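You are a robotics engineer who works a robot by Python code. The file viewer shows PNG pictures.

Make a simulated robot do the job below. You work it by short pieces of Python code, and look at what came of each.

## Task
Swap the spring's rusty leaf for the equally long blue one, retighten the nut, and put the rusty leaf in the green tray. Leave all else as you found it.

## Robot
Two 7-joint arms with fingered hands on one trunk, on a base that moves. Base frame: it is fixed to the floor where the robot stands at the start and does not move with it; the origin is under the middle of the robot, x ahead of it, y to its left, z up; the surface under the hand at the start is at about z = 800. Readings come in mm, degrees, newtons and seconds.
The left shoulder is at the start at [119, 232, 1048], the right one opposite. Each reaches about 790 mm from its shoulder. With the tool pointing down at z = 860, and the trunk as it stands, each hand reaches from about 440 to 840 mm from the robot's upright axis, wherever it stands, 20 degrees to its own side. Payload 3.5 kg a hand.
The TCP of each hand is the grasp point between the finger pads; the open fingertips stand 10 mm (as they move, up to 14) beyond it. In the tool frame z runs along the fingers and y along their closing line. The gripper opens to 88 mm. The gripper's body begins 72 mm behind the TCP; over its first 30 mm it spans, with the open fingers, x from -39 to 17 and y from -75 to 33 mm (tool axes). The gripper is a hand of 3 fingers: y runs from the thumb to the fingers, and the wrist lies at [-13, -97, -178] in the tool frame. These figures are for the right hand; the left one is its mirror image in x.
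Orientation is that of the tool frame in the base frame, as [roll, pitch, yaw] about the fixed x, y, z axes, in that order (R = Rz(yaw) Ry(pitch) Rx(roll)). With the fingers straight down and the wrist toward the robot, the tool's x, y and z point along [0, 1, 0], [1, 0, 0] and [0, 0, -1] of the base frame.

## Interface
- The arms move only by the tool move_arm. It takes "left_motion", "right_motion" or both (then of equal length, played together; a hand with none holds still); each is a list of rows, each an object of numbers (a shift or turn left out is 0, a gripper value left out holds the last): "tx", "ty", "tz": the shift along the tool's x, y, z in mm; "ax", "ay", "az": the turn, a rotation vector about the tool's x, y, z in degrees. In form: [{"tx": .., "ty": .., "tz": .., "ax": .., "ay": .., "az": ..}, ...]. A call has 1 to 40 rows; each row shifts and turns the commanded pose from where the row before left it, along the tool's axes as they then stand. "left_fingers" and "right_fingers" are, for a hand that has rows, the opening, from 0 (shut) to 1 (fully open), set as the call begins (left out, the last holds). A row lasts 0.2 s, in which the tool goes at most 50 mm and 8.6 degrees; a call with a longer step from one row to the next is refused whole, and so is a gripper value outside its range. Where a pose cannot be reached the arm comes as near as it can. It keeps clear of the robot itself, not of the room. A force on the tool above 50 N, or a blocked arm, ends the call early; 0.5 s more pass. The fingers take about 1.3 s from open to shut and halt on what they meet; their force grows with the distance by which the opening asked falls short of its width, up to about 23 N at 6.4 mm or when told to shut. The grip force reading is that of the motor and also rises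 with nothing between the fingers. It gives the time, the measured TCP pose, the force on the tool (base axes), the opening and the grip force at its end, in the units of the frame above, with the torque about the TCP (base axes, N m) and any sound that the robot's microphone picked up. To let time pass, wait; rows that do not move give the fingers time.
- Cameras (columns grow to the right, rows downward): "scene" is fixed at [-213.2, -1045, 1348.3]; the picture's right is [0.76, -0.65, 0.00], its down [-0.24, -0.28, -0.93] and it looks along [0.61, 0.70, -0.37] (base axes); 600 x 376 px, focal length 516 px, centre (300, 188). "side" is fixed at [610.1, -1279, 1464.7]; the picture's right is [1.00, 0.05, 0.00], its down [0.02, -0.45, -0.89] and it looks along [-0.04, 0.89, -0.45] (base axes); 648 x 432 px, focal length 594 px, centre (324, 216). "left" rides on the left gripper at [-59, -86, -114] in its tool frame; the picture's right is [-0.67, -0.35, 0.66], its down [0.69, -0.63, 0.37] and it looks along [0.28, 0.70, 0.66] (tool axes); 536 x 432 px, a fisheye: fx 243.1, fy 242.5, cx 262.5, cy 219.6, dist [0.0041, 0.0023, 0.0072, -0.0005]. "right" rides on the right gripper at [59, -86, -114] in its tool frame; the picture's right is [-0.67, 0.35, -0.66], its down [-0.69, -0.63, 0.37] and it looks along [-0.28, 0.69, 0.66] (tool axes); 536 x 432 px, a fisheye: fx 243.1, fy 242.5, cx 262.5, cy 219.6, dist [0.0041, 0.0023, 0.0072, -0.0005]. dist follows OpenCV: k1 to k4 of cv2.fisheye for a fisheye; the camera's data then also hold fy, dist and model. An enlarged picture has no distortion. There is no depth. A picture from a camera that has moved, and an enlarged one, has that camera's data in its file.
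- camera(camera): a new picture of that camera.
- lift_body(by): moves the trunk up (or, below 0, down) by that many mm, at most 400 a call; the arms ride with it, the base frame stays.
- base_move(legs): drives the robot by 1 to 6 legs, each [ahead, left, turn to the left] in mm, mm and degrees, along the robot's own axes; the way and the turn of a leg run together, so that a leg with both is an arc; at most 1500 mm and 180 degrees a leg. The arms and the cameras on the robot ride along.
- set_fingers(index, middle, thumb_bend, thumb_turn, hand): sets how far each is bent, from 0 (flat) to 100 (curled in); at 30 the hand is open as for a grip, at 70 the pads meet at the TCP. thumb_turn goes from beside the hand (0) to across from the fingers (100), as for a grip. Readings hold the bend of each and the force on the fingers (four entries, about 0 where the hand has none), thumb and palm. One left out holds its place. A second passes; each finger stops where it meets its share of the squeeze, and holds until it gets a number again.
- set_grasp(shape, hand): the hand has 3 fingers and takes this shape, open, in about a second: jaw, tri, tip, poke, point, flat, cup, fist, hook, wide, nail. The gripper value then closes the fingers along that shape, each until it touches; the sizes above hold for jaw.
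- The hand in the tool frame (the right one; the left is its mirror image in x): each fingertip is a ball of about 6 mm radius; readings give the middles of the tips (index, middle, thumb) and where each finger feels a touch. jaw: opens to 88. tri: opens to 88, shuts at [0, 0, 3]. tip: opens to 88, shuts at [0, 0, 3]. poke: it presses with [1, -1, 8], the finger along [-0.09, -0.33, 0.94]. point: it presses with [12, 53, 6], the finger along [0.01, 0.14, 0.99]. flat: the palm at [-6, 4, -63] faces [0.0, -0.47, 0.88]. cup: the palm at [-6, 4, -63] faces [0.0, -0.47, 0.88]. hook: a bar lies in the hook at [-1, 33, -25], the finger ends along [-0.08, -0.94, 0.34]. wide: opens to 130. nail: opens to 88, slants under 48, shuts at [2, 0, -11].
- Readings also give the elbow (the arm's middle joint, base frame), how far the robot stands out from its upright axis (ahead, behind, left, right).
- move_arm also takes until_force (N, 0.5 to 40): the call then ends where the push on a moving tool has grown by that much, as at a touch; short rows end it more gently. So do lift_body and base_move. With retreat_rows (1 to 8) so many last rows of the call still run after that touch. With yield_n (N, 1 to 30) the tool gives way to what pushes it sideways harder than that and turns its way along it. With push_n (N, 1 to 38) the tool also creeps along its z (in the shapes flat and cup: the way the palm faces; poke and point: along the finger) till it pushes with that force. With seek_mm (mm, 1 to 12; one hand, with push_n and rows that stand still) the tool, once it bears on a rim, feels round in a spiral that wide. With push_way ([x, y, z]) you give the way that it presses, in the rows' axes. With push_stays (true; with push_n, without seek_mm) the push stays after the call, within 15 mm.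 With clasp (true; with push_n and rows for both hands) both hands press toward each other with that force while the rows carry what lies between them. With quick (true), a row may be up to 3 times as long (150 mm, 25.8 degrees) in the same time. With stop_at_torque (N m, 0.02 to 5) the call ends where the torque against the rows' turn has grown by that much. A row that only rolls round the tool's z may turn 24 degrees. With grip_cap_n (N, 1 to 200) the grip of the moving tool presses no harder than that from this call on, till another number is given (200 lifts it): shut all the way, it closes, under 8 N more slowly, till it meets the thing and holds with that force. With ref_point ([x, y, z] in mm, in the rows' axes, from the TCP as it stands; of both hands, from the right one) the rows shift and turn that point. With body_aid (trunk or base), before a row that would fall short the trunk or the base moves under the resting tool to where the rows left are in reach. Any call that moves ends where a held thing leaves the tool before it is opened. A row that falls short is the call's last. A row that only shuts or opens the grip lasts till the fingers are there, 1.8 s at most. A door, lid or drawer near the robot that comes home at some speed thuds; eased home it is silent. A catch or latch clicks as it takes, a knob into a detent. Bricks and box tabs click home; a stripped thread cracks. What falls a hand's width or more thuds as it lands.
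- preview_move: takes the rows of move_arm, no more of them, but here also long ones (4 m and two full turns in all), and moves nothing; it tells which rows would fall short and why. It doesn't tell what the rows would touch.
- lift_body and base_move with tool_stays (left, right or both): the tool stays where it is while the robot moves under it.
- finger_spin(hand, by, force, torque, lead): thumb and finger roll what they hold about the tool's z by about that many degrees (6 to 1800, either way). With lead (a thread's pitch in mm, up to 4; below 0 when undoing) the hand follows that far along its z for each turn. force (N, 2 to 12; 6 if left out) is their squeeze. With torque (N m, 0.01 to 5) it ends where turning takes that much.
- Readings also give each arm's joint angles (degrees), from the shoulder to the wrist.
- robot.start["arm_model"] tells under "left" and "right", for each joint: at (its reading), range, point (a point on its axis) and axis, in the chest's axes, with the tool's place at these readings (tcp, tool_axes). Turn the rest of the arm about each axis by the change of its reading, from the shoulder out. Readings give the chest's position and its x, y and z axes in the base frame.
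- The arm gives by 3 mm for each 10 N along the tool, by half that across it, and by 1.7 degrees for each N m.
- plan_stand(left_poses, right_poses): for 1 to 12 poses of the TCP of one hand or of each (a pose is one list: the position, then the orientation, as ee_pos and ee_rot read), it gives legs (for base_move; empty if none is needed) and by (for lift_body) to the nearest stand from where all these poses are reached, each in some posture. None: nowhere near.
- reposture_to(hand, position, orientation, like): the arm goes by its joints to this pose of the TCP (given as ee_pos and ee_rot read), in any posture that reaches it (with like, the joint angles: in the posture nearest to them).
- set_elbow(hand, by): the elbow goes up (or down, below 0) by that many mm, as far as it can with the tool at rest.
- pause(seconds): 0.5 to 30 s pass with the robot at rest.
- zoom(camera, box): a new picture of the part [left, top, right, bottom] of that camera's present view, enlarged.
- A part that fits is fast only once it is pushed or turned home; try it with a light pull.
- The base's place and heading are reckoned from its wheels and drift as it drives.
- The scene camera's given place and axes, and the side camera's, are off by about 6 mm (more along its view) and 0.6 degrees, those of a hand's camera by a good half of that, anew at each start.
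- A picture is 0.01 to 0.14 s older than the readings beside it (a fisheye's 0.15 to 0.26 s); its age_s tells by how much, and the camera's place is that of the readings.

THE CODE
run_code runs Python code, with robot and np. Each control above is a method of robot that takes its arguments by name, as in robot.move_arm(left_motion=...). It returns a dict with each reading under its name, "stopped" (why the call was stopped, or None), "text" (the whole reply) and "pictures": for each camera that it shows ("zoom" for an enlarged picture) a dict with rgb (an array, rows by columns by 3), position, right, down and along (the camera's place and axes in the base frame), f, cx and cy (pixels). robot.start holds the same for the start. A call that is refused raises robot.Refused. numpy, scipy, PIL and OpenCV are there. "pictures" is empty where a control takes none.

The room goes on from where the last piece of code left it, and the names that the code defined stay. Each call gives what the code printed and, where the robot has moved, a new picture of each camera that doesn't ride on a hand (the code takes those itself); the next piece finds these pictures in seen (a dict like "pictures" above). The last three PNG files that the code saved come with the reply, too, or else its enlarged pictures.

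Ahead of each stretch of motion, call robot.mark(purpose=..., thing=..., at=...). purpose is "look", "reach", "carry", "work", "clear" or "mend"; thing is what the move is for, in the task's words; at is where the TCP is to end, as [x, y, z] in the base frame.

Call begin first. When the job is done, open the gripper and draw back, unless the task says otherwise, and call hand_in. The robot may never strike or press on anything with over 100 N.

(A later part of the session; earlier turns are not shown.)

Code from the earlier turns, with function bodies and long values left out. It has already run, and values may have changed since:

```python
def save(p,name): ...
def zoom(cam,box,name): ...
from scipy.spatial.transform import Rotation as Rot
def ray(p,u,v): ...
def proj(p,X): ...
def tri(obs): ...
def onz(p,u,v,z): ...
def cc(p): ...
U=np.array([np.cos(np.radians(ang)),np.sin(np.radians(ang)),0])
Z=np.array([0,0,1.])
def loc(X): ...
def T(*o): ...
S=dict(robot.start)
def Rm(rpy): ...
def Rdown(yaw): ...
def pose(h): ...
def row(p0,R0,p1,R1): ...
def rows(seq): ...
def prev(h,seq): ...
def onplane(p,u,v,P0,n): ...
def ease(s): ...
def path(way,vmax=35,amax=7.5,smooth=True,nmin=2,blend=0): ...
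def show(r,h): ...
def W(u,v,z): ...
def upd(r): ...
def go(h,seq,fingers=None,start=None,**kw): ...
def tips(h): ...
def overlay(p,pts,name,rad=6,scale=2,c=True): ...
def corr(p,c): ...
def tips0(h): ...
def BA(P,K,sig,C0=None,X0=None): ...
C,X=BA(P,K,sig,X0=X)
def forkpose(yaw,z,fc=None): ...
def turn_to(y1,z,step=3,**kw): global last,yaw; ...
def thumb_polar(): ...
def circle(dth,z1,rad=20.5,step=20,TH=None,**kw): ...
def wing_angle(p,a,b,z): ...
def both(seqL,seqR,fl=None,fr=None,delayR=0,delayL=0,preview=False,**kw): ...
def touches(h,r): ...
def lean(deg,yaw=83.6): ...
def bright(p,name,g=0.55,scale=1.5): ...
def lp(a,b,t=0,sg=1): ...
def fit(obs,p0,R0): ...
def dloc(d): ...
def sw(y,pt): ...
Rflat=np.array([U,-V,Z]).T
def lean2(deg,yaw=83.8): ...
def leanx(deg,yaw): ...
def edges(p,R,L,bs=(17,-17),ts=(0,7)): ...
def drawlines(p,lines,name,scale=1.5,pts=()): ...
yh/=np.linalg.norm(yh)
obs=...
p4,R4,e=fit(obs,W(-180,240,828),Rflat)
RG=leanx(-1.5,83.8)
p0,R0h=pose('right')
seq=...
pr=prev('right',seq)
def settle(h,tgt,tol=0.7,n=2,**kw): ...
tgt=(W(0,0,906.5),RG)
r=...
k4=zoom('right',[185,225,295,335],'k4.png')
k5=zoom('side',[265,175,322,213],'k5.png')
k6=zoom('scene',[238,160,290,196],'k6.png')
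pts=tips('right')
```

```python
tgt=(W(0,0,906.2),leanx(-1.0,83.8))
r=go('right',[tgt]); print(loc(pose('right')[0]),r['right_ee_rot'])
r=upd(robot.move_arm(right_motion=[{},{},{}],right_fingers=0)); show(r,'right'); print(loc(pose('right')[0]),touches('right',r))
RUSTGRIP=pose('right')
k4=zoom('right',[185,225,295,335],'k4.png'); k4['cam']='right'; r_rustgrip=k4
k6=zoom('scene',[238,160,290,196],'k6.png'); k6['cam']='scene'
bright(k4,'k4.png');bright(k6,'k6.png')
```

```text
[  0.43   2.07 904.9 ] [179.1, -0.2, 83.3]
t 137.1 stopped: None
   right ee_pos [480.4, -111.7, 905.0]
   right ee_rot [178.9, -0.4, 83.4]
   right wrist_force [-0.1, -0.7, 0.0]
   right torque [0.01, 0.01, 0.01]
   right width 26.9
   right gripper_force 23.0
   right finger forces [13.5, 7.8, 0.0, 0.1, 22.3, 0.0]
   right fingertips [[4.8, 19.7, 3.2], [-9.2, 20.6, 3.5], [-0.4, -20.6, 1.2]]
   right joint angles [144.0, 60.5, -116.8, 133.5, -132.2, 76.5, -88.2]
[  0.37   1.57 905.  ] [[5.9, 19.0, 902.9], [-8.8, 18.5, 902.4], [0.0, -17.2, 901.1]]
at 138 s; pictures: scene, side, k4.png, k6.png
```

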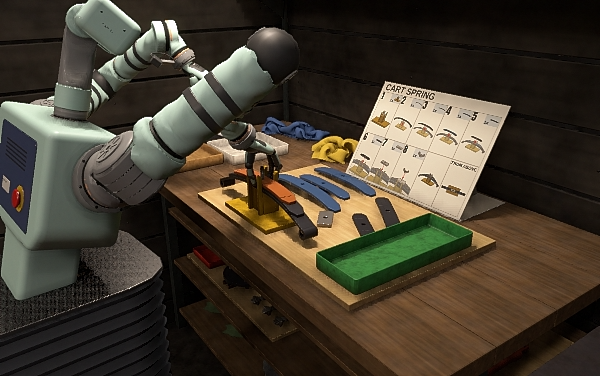

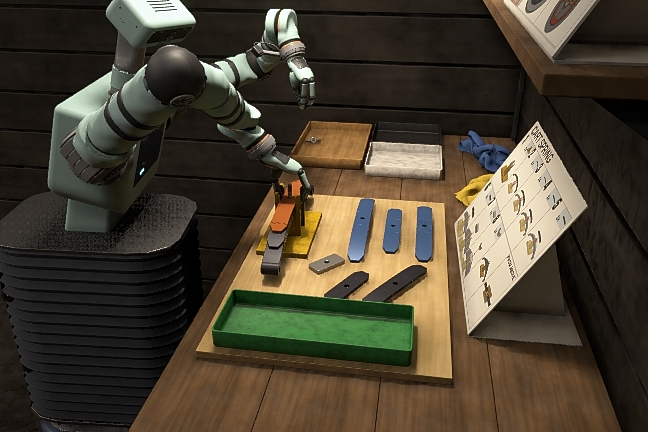

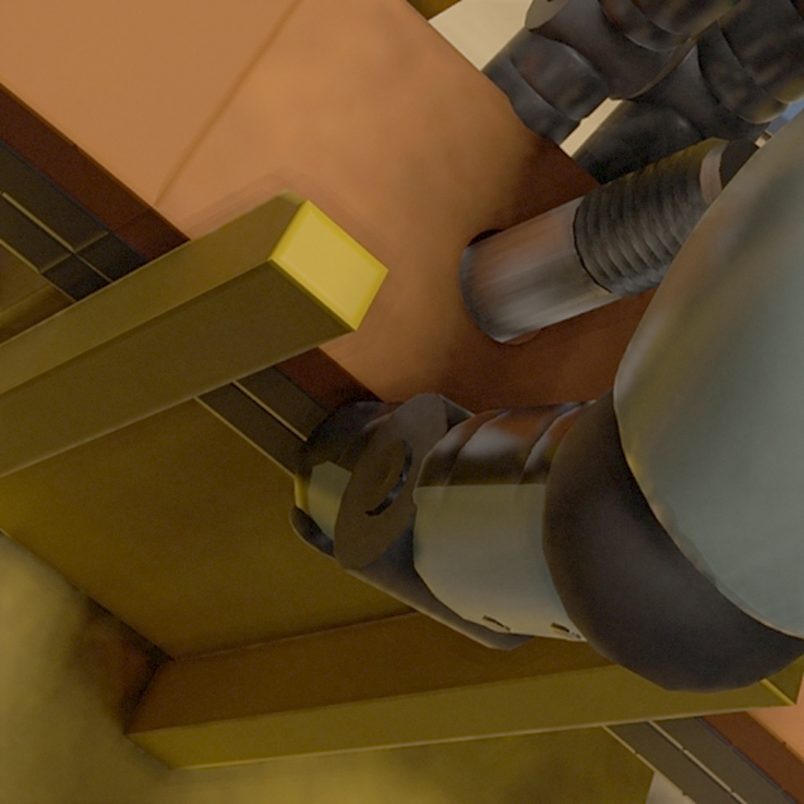

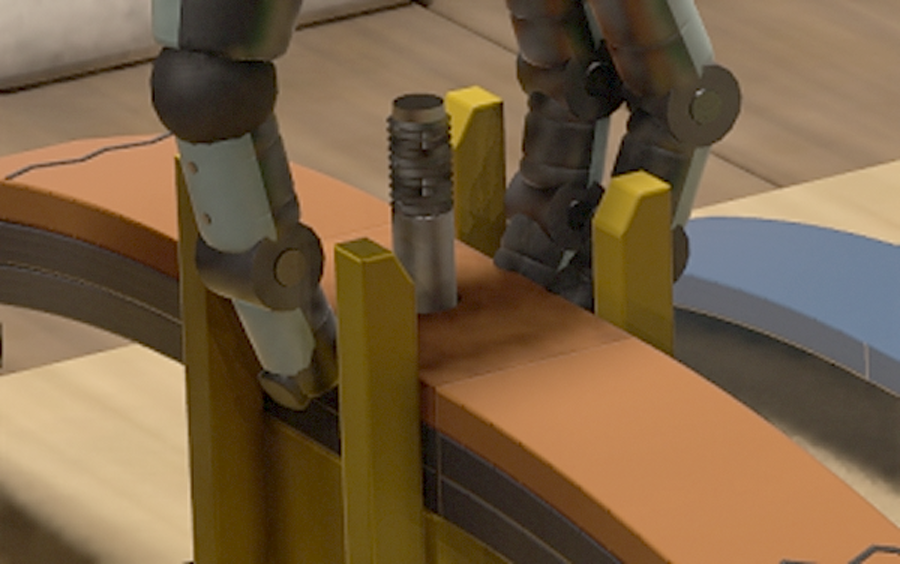

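```python
EST={}   # filtered estimate of where the present command puts the tool
def base(h):
    return EST.get(h) or pose(h)
def mv(h,seq,fingers=None,gain=0.5,**kw):
    r=go(h,seq,fingers=fingers,start=base(h),**kw)
    p,R=pose(h)
    if r['stopped']: EST[h]=(p,R)
    else:
        pt,Rt=seq[-1]; dR=Rot.from_matrix(R@Rt.T).as_rotvec()
        EST[h]=(pt+gain*(p-pt),Rot.from_rotvec(gain*dR).as_matrix()@Rt)
    return r
EST['right']=(W(0.2,0.9,905.5),leanx(-1.0,83.6))
robot.mark(purpose='carry',thing='the rusty leaf',at=W(0,0,965).tolist())
RG=leanx(-1.0,83.6)
r=mv('right',path([base('right'),(W(0.2,0.9,917),RG)],vmax=3),until_force=14); show(r,'right'); print(loc(pose('right')[0]),touches('right',r))
k4=zoom('right',[185,225,295,335],'k4.png'); k4['cam']='right'
k6=zoom('scene',[215,150,325,225],'k6.png'); k6['cam']='scene'
k5=zoom('side',[250,170,330,250],'k5.png'); k5['cam']='side'
bright(k4,'k4.png');bright(k6,'k6.png');bright(k5,'k5.png')
```

```text
t 139.4 stopped: None
   right ee_pos [480.4, -112.3, 916.1]
   right ee_rot [178.9, -0.4, 83.4]
   right wrist_force [0.5, -0.8, -5.5]
   right torque [0.01, 0.0, -0.02]
   right width 25.7
   right gripper_force 22.9
   right finger forces [13.5, 7.9, 0.0, 0.1, 21.4, 0.1]
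   right fingertips [[4.8, 19.7, 3.2], [-8.4, 19.8, 3.8], [0.9, -21.4, 2.9]]
   right joint angles [145.5, 61.4, -116.3, 133.4, -130.2, 76.9, -90.0]
[ -0.22   1.63 916.1 ] [[4.7, 18.3, 914.0], [-9.1, 18.1, 913.7], [0.7, -16.3, 913.2]]
at 140 s; pictures: scene, side, k4.png, k6.png, k5.png
```

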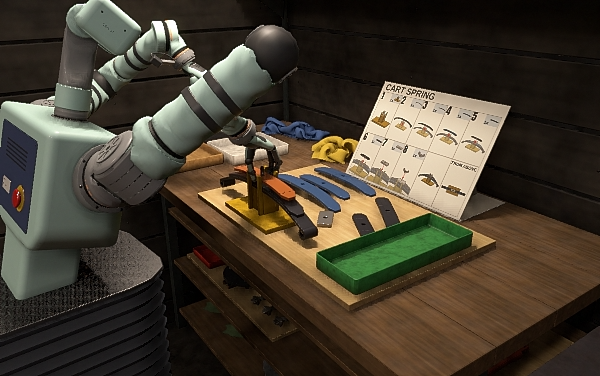

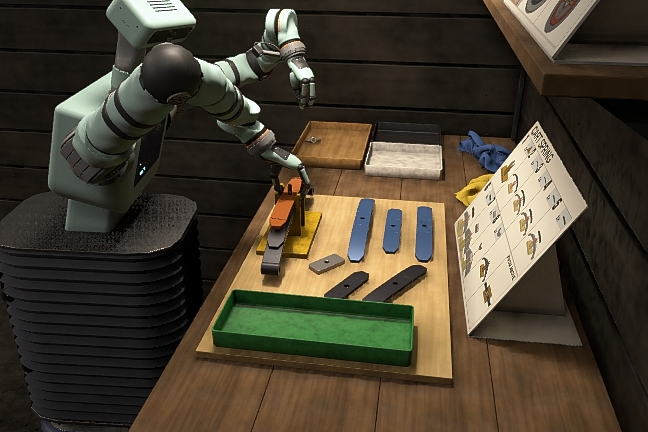

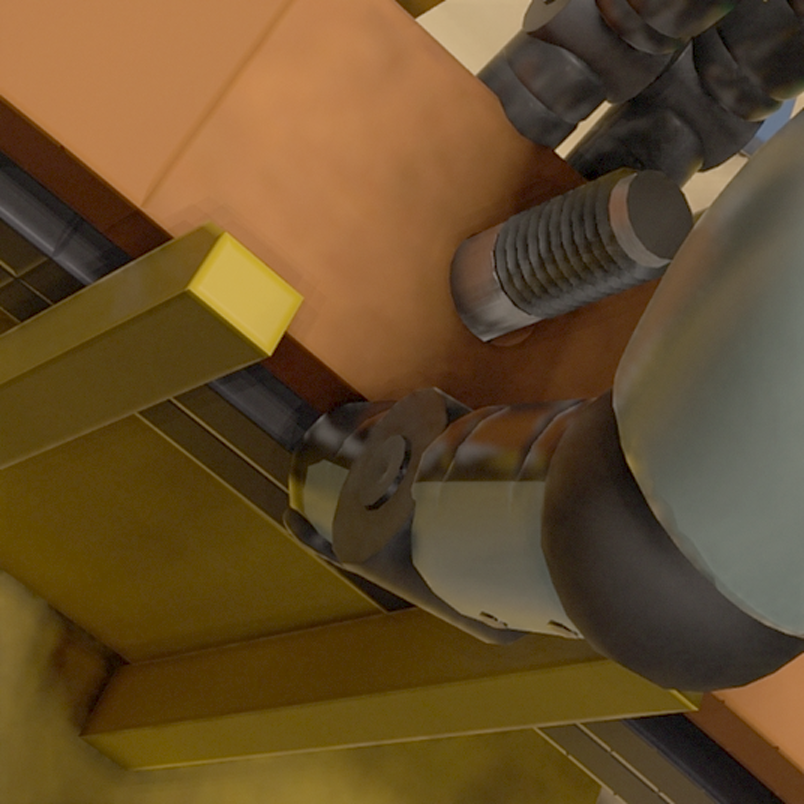

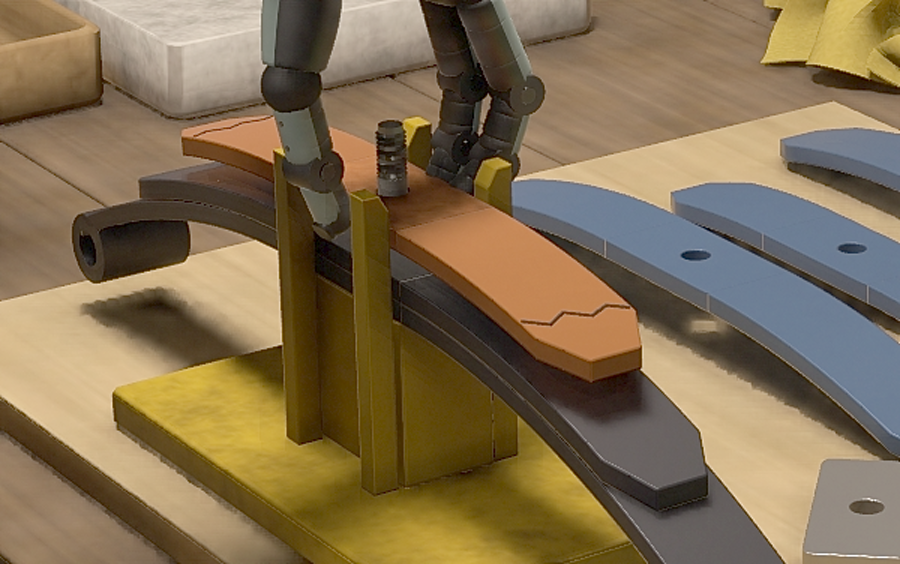

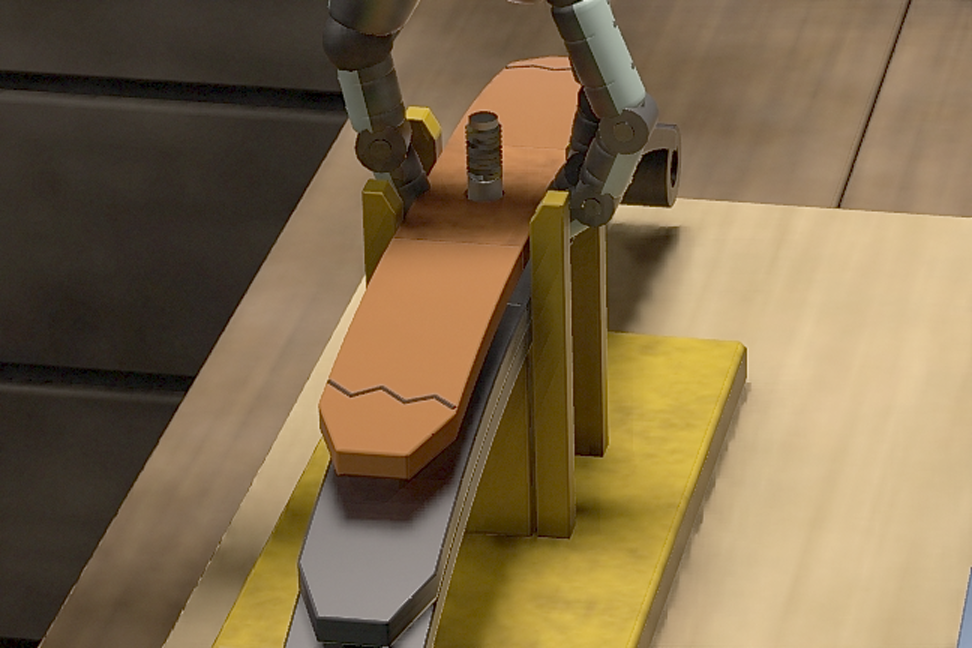

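```python
r=mv('right',path([base('right'),(W(0.2,1.0,968),RG)],vmax=5),until_force=7); show(r,'right'); print(loc(pose('right')[0]),touches('right',r))
k4b=zoom('right',[185,225,295,335],'k4.png'); k4b['cam']='right'
k6=zoom('scene',[215,130,325,205],'k6.png'); k6['cam']='scene'
k5=zoom('side',[250,145,330,225],'k5.png'); k5['cam']='side'
bright(k4b,'k4.png');bright(k6,'k6.png');bright(k5,'k5.png')
TC=np.mean([X[k] for k in('trayNL','trayNR','trayFL','trayFR')],axis=0); print(TC,loc(TC))
RTr=leanx(-1,-6.3)
tc=np.array([TC[0],TC[1],0])+3*U
seqT=path([base('right'),(W(-8,35,978),RG),(W(-150,110,955),leanx(-1,55)),(tc+Z*900,RTr),(tc+Z*862,RTr)],vmax=22,amax=5.5,blend=18)
print(len(seqT),prev('right',seqT+[(tc+Z*836,RTr)])['text'])
```

```text
t 145.2 stopped: None
   right ee_pos [480.6, -111.7, 968.7]
   right ee_rot [179.0, -0.3, 83.4]
   right wrist_force [-0.2, -0.9, -4.6]
   right torque [0.02, -0.01, -0.02]
   right width 25.5
   right gripper_force 23.0
   right finger forces [14.0, 7.2, 0.1, 0.0, 21.3, 0.0]
   right fingertips [[4.0, 19.9, 2.7], [-10.3, 20.2, 3.1], [0.9, -21.4, 2.9]]
   right joint angles [152.5, 64.5, -114.7, 130.4, -120.2, 78.1, -99.5]
[  0.39   1.77 968.7 ] [[4.3, 18.6, 965.9], [-9.1, 18.9, 966.7], [1.6, -16.0, 965.6]]
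[ 556.69 -463.24  850.48] [-340.83  115.5   850.48]
25 every row is in reach
right fingertips at the last pose, as now bent (base frame): [[559.0, -481.0, 836.0], [544.0, -481.0, 835.0], [559.0, -440.0, 835.0]]
at 148 s; pictures: scene, side, k4.png, k6.png, k5.png
```

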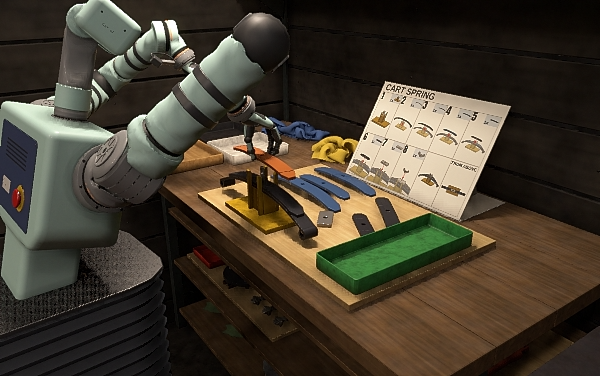

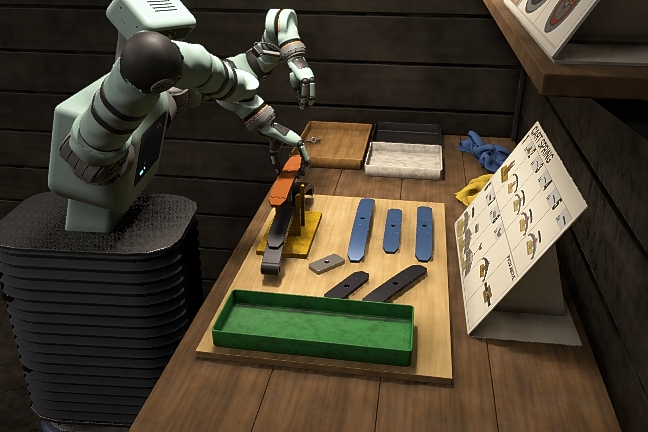

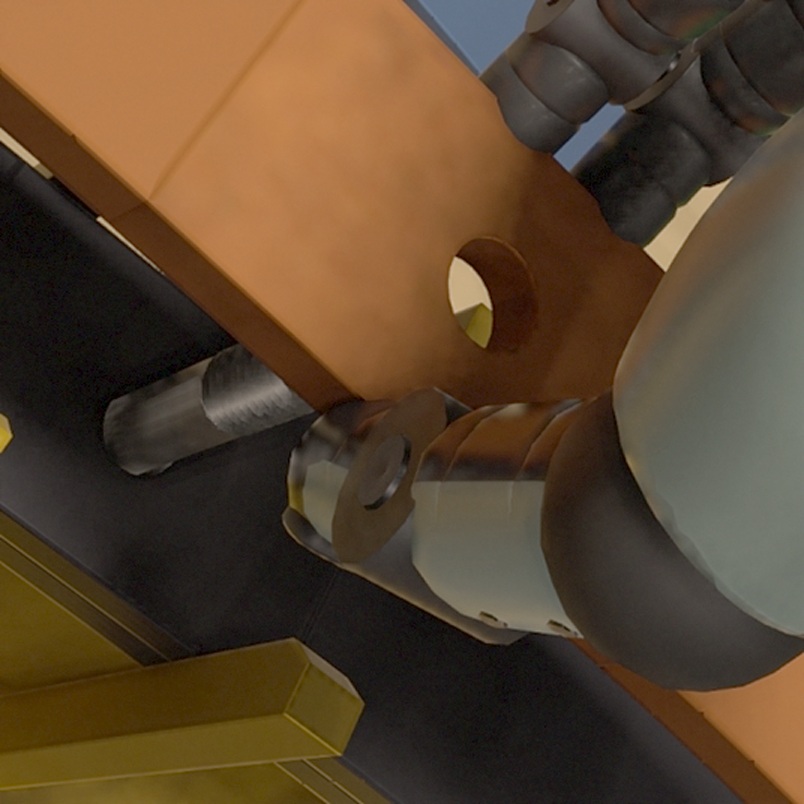

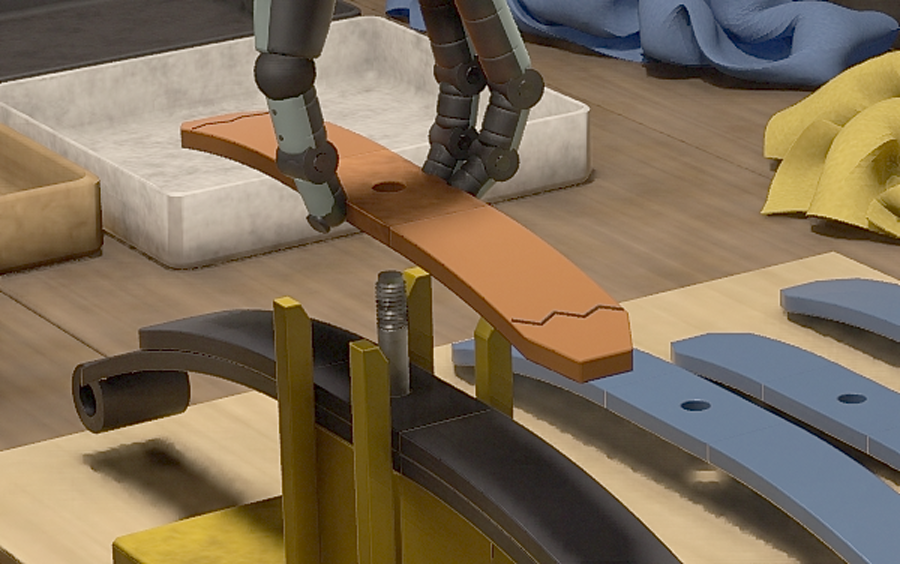

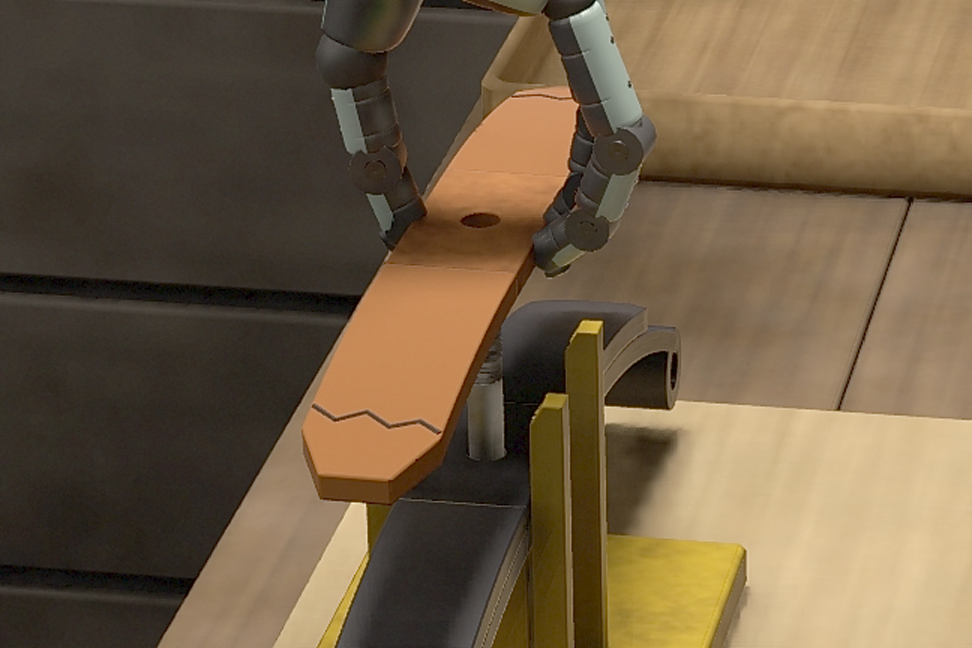

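```python
robot.mark(purpose='carry',thing='the rusty leaf',at=(tc+Z*837).tolist())
r=mv('right',seqT); show(r,'right'); print(loc(pose('right')[0]))
k4b=zoom('right',[185,225,295,335],'k4.png'); k4b['cam']='right'
k6=zoom('scene',[305,180,490,300],'k6.png'); k6['cam']='scene'
k5=zoom('side',[200,250,430,380],'k5.png'); k5['cam']='side'
bright(k4b,'k4.png',scale=1);bright(k6,'k6.png');bright(k5,'k5.png')
```

```text
t 153.8 stopped: None
   right ee_pos [557.6, -460.0, 863.2]
   right ee_rot [178.9, 0.1, -6.3]
   right wrist_force [-0.3, -0.2, -4.7]
   right torque [0.0, 0.01, 0.04]
   right width 25.4
   right gripper_force 23.1
   right finger forces [13.4, 8.8, 0.0, 0.0, 22.3, 0.1]
   right fingertips [[4.0, 19.9, 2.7], [-10.3, 20.2, 3.1], [-0.1, -21.3, 3.6]]
   right joint angles [126.7, 78.0, -126.5, 91.7, -129.3, 104.8, -83.3]
[-337.51  116.05  863.2 ]
at 154 s; pictures: scene, side, k4.png, k6.png, k5.png
```

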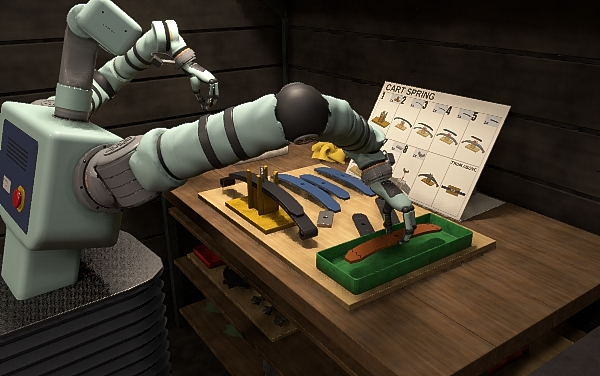

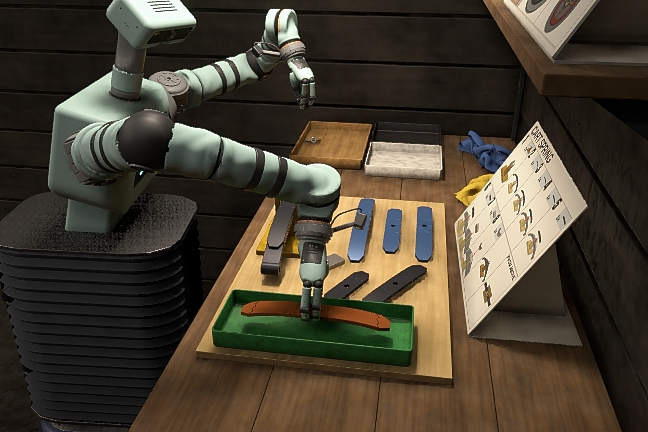

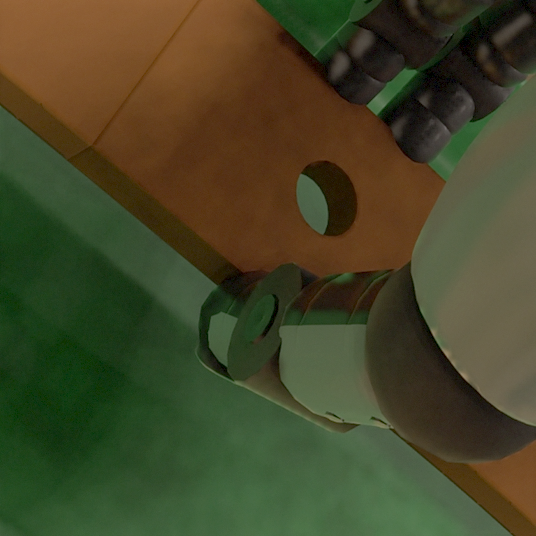

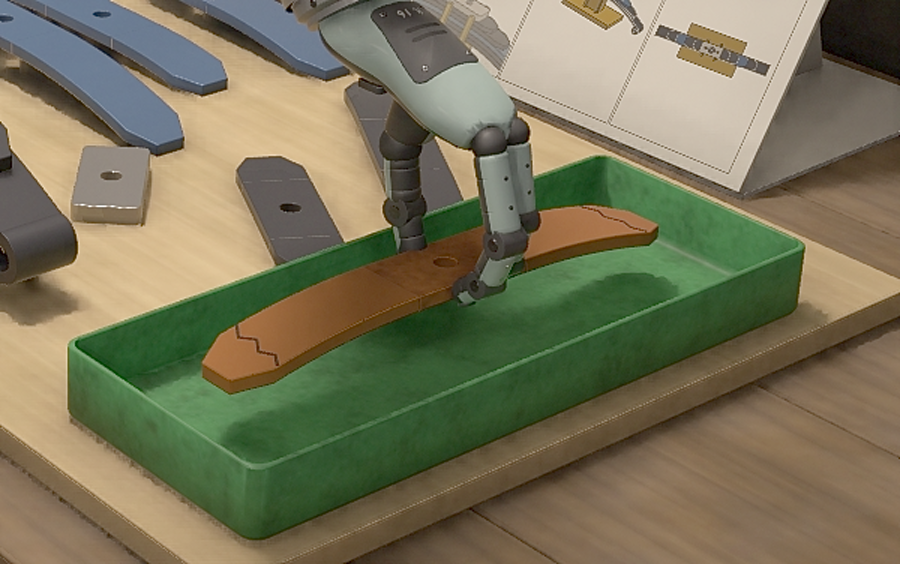

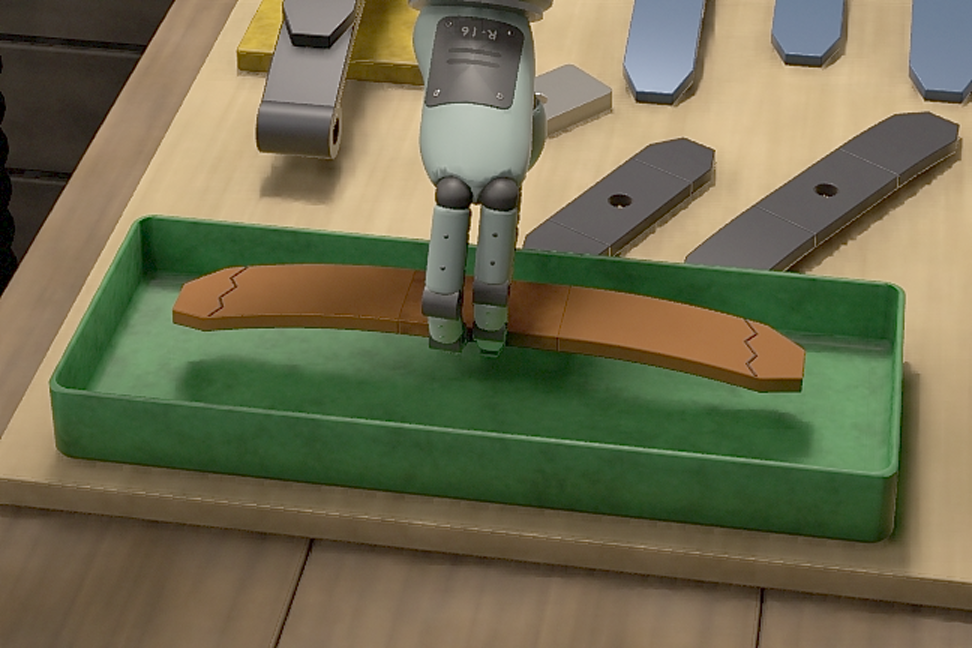

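```python
r=mv('right',path([base('right'),(tc+Z*833,RTr)],vmax=4),until_force=3.5); print(r['stopped'],pose('right')[0],r['right_wrist_force'])
p0,R0h=pose('right')
if r['right_wrist_force'][2]>-2.5:
    robot.mark(purpose='clear',thing='the rusty leaf',at=(p0+Z*50).tolist())
    r=upd(robot.move_arm(right_motion=[{},{}],right_fingers=46/88)); print(r['right_width'],r['right_finger forces'],r['right_wrist_force'])
    H3=np.array([X['hole3'][0],X['hole3'][1],0]); RB=leanx(-1,83.9)
    tgt=(H3+Z*858,RB)
    seq=path([base('right'),(p0+Z*60,R0h),(W(-150,230,925),leanx(-1,40)),(H3+Z*895-8*U,leanx(-1,82)),tgt],vmax=36,amax=7.5,blend=22)
    pr=prev('right',seq+[(H3+Z*833,RB)]); print(len(seq),pr['text'])
    if 'every row' in pr['text'] and r['right_width']>40:
        robot.mark(purpose='reach',thing='the equally long blue leaf',at=(H3+Z*834).tolist())
        r=mv('right',seq,fingers=50/88); show(r,'right'); print(pose('right')[0]-H3)
        k4=zoom('right',[165,205,305,345],'k4.png'); k4['cam']='right'
        k5=zoom('side',[395,195,455,240],'k5.png'); k5['cam']='side'
        k6=zoom('scene',[315,150,371,190],'k6.png'); k6['cam']='scene'
        pts=tips('right')+[X['hole3']]
        overlay(k5,pts,'o1.png',scale=1.5); overlay(k6,pts,'o2.png',scale=1.5); overlay(k4,pts,'o3.png',scale=1.5)
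```

```text
stopped in row 10 (right hand): the force on the tool changed by as much as was asked; the commanded pose now lies on the row's line, as far along as the tool got [ 558.5 -460.9  839.3] [0.7, 0.3, -4.3]
at 159 s; pictures: scene, side
```

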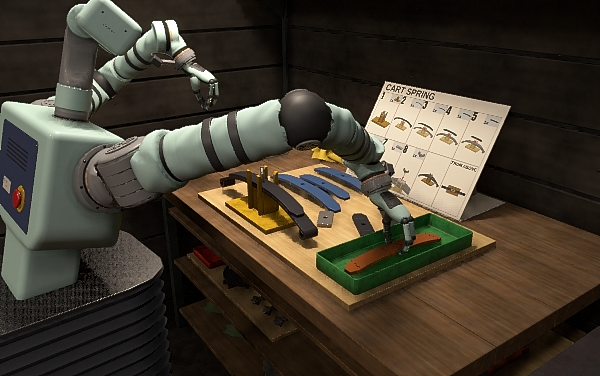

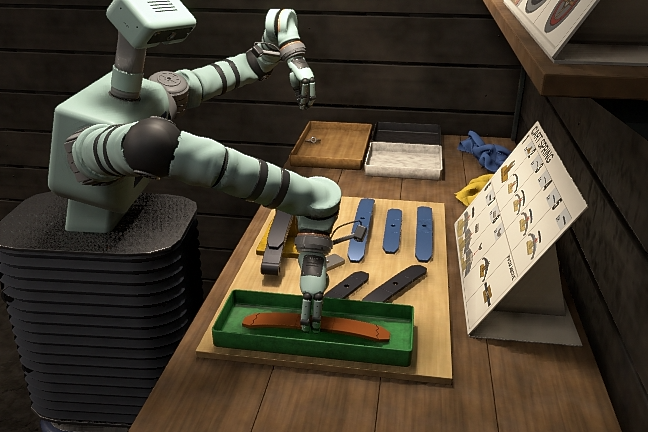

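```python
r=upd(robot.move_arm(right_motion=[dict(tz=1.8)])); print(pose('right')[0],r['right_wrist_force'])
p0,R0h=pose('right'); EST['right']=(p0,R0h)
robot.mark(purpose='clear',thing='the rusty leaf',at=(p0+Z*50).tolist())
r=upd(robot.move_arm(right_motion=[{},{}],right_fingers=46/88)); print(r['right_width'],r['right_finger forces'],r['right_wrist_force'],r['stopped'])
H3=np.array([X['hole3'][0],X['hole3'][1],0]); RB=leanx(-1,83.9)
tgt=(H3+Z*858,RB)
seq=path([base('right'),(p0+Z*60,R0h),(W(-150,230,925),leanx(-1,40)),(H3+Z*895-8*U,leanx(-1,82)),tgt],vmax=36,amax=7.5,blend=22)
pr=prev('right',seq+[(H3+Z*833,RB)]); print(len(seq),pr['text'])
if 'every row' in pr['text'] and r['right_width']>40:
    robot.mark(purpose='reach',thing='the equally long blue leaf',at=(H3+Z*834).tolist())
    r=mv('right',seq,fingers=50/88); show(r,'right'); print(pose('right')[0]-H3)
    k4=zoom('right',[165,205,305,345],'k4.png'); k4['cam']='right'
    k5=zoom('side',[395,195,455,240],'k5.png'); k5['cam']='side'
    k6=zoom('scene',[315,150,371,190],'k6.png'); k6['cam']='scene'
    pts=tips('right')+[X['hole3']]
    overlay(k5,pts,'o1.png',scale=1.5); overlay(k6,pts,'o2.png',scale=1.5); overlay(k4,pts,'o3.png',scale=1.5)
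```

```text
[ 557.4 -460.3  839.4] [2.6, -0.3, 0.3]
46.0 [0.0, 0.0, 0.0, 0.0, 0.0, 0.1] [0.5, -1.2, 0.0] None
18 every row is in reach
right fingertips at the last pose, as now bent (base frame): [[806.0, -90.0, 828.0], [805.0, -104.0, 828.0], [747.0, -89.0, 827.0]]
t 168.1 stopped: None
   right ee_pos [777.0, -90.6, 856.1]
   right ee_rot [179.1, 0.1, 84.0]
   right wrist_force [-0.2, 0.7, 0.6]
   right torque [-0.02, 0.0, -0.02]
   right width 50.4
   right gripper_force 0.1
   right finger forces [0.0, 0.1, 0.0, 0.0, 0.0, 0.0]
   right fingertips [[4.5, 30.9, 2.9], [-9.2, 30.8, 3.6], [0.3, -32.0, 3.3]]
   right joint angles [112.5, 28.2, -99.7, 41.4, -111.9, 61.5, -144.7]
[ -1.31  -0.31 856.1 ]
at 169 s; pictures: scene, side, o1.png, o2.png, o3.png
```

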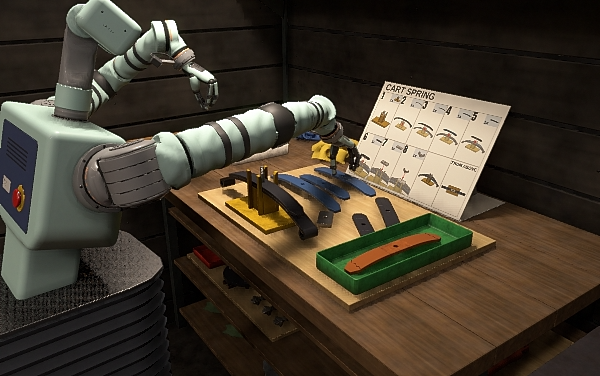

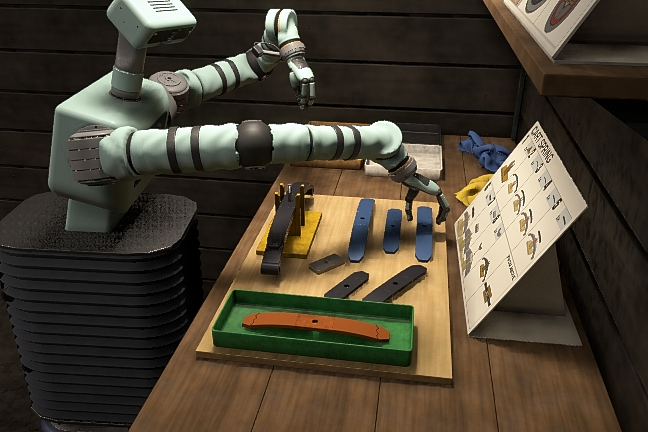

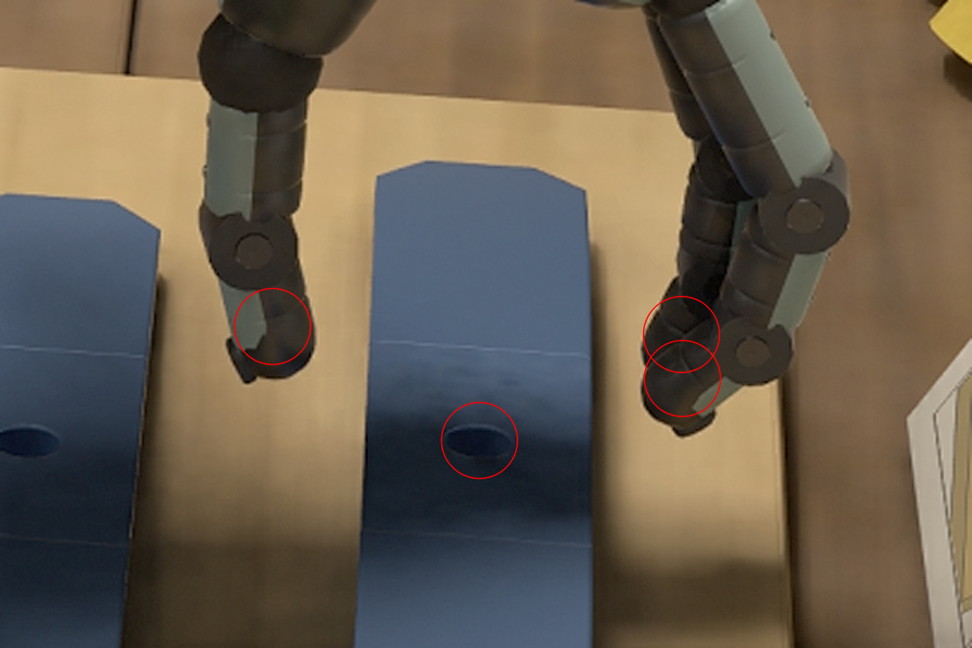

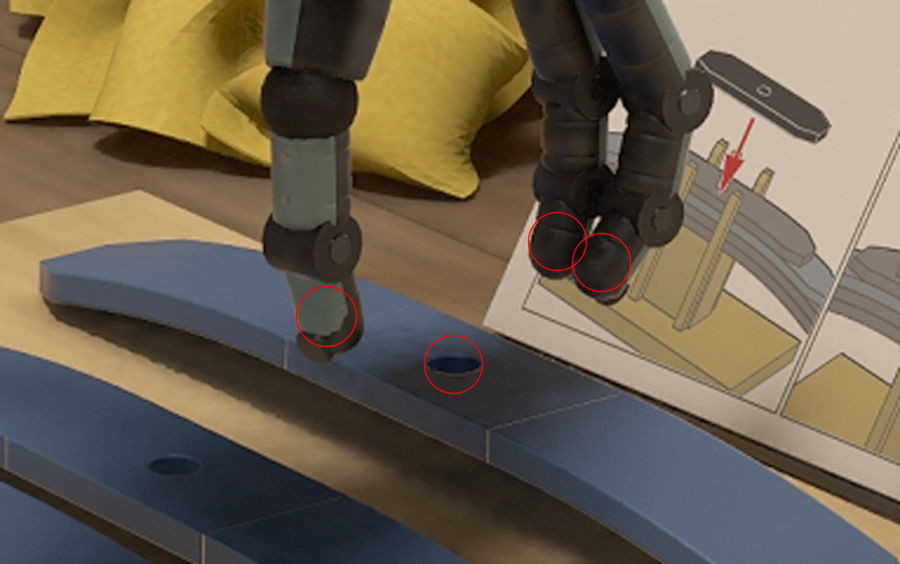

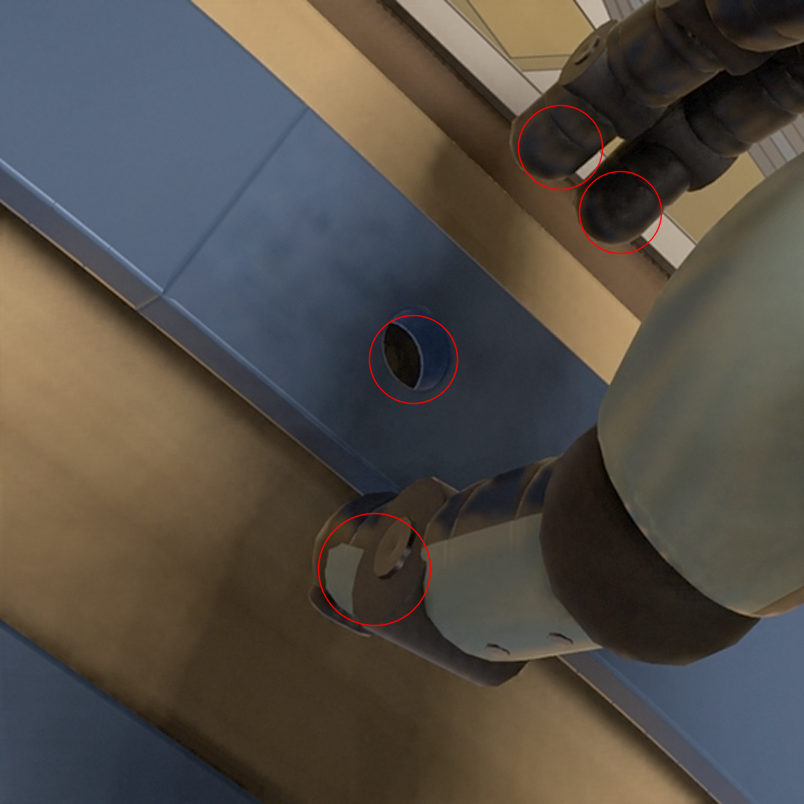

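```python
print(S['right_elbow'])
tgt=(H3+Z*834.6+0.3*U,RB)
r=mv('right',path([base('right'),(H3+Z*846+0.3*U,RB),tgt],vmax=4,blend=3),until_force=4); show(r,'right'); print(pose('right')[0]-H3,S['right_elbow'])
k5=zoom('side',[398,203,452,239],'k5.png'); k5['cam']='side'
k6=zoom('scene',[318,156,368,190],'k6.png'); k6['cam']='scene'
pts=tips('right')+[X['hole3']]
overlay(k5,pts,'o1.png',scale=1.5); overlay(k6,pts,'o2.png',scale=1.5)
```

```text
[420.8, -227.9, 1072.1]
t 173.1 stopped: None
   right ee_pos [778.2, -91.3, 834.7]
   right ee_rot [179.1, 0.1, 84.0]
   right wrist_force [-1.1, 0.4, -0.1]
   right torque [0.02, 0.0, -0.02]
   right width 50.4
   right gripper_force 0.1
   right finger forces [0.1, 0.0, 0.1, 0.1, 0.1, 0.0]
   right fingertips [[4.5, 30.9, 2.9], [-9.2, 30.8, 3.6], [0.3, -32.0, 3.3]]
   right joint angles [110.5, 27.1, -99.9, 40.3, -112.4, 59.5, -143.6]
[ -0.11  -1.01 834.7 ] [424.5, -224.1, 1063.6]
at 174 s; pictures: scene, side, k6.png, o1.png, o2.png
```

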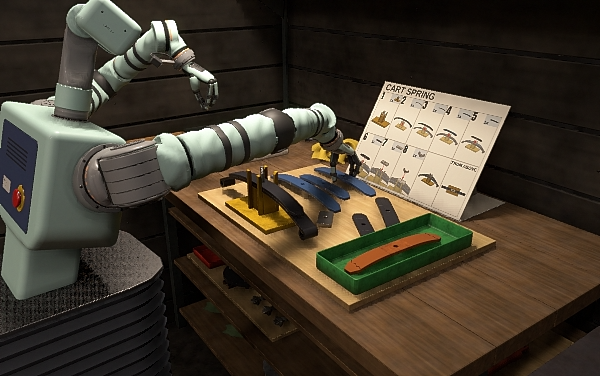

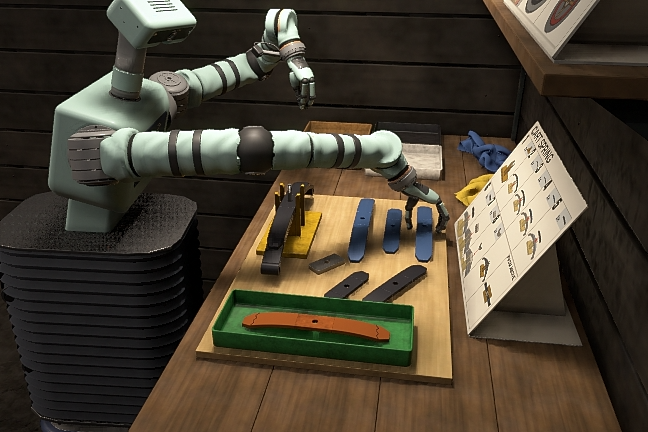

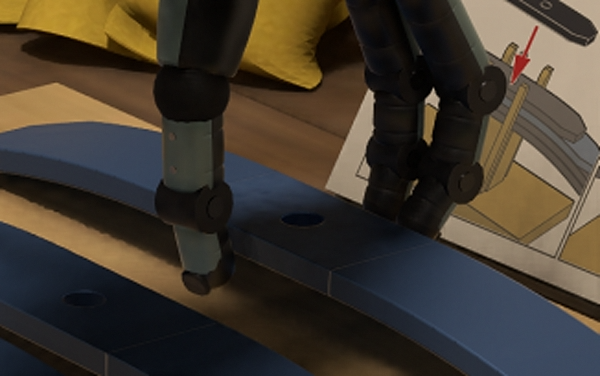

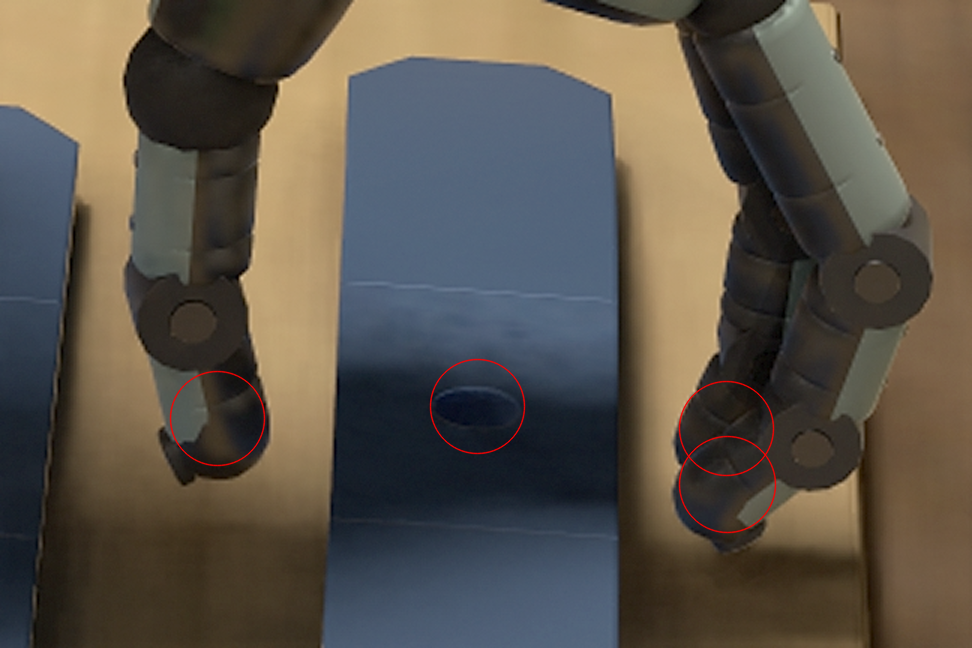

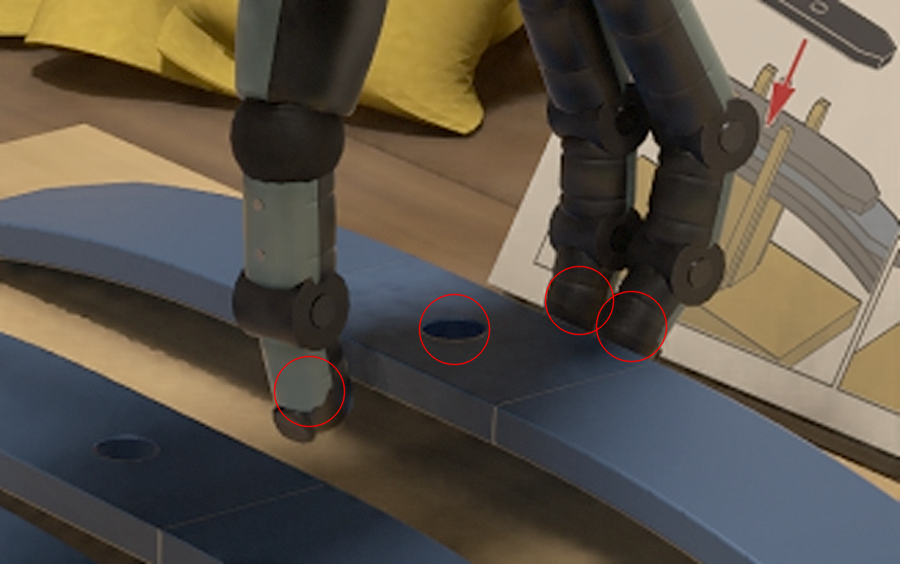

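```python
r=upd(robot.move_arm(right_motion=[{},{},{}],right_fingers=0)); show(r,'right'); print(r['right_touch'])
ka=zoom('right',[185,225,295,335],'ka.png'); ka['cam']='right'
robot.mark(purpose='carry',thing='the equally long blue leaf',at=W(0,0,905).tolist())
r=mv('right',path([base('right'),(H3+Z*862,RB)],vmax=9)); show(r,'right'); print(r['right_touch'])
kb=zoom('right',[185,225,295,335],'kb.png'); kb['cam']='right'
k6=zoom('scene',[295,135,395,205],'k6.png'); k6['cam']='scene'
bright(ka,'ka.png');bright(kb,'kb.png');bright(k6,'k6.png')
```

```text
t 177.3 stopped: None
   right ee_pos [778.3, -91.3, 834.4]
   right ee_rot [179.1, 0.1, 84.0]
   right wrist_force [1.1, 0.7, 0.2]
   right torque [0.01, 0.02, 0.0]
   right width 25.4
   right gripper_force 23.0
   right finger forces [14.9, 8.0, 0.1, 0.0, 22.3, 0.0]
   right fingertips [[4.7, 19.5, 2.8], [-8.7, 21.1, 2.8], [-0.3, -20.9, 1.9]]
   right joint angles [110.5, 27.1, -99.9, 40.4, -112.4, 59.5, -143.5]
[[5.3, 16.9, 3.5], [-8.8, 16.6, 3.6], [0.0, -18.5, 1.6]]
t 179.6 stopped: None
   right ee_pos [777.8, -91.0, 861.8]
   right ee_rot [179.1, 0.1, 84.1]
   right wrist_force [0.1, -0.1, -3.9]
   right torque [-0.01, -0.01, 0.03]
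   right width 24.9
   right gripper_force 22.7
   right finger forces [14.2, 7.9, 0.0, 0.0, 22.0, 0.0]
   right fingertips [[4.7, 19.5, 2.8], [-8.7, 21.4, 4.0], [-0.3, -20.9, 1.9]]
   right joint angles [113.3, 28.8, -99.9, 42.4, -111.8, 62.1, -144.7]
[[5.6, 16.6, 2.6], [-8.9, 16.4, 2.5], [0.2, -18.1, 3.0]]
at 180 s; pictures: scene, side, ka.png, kb.png, k6.png
```

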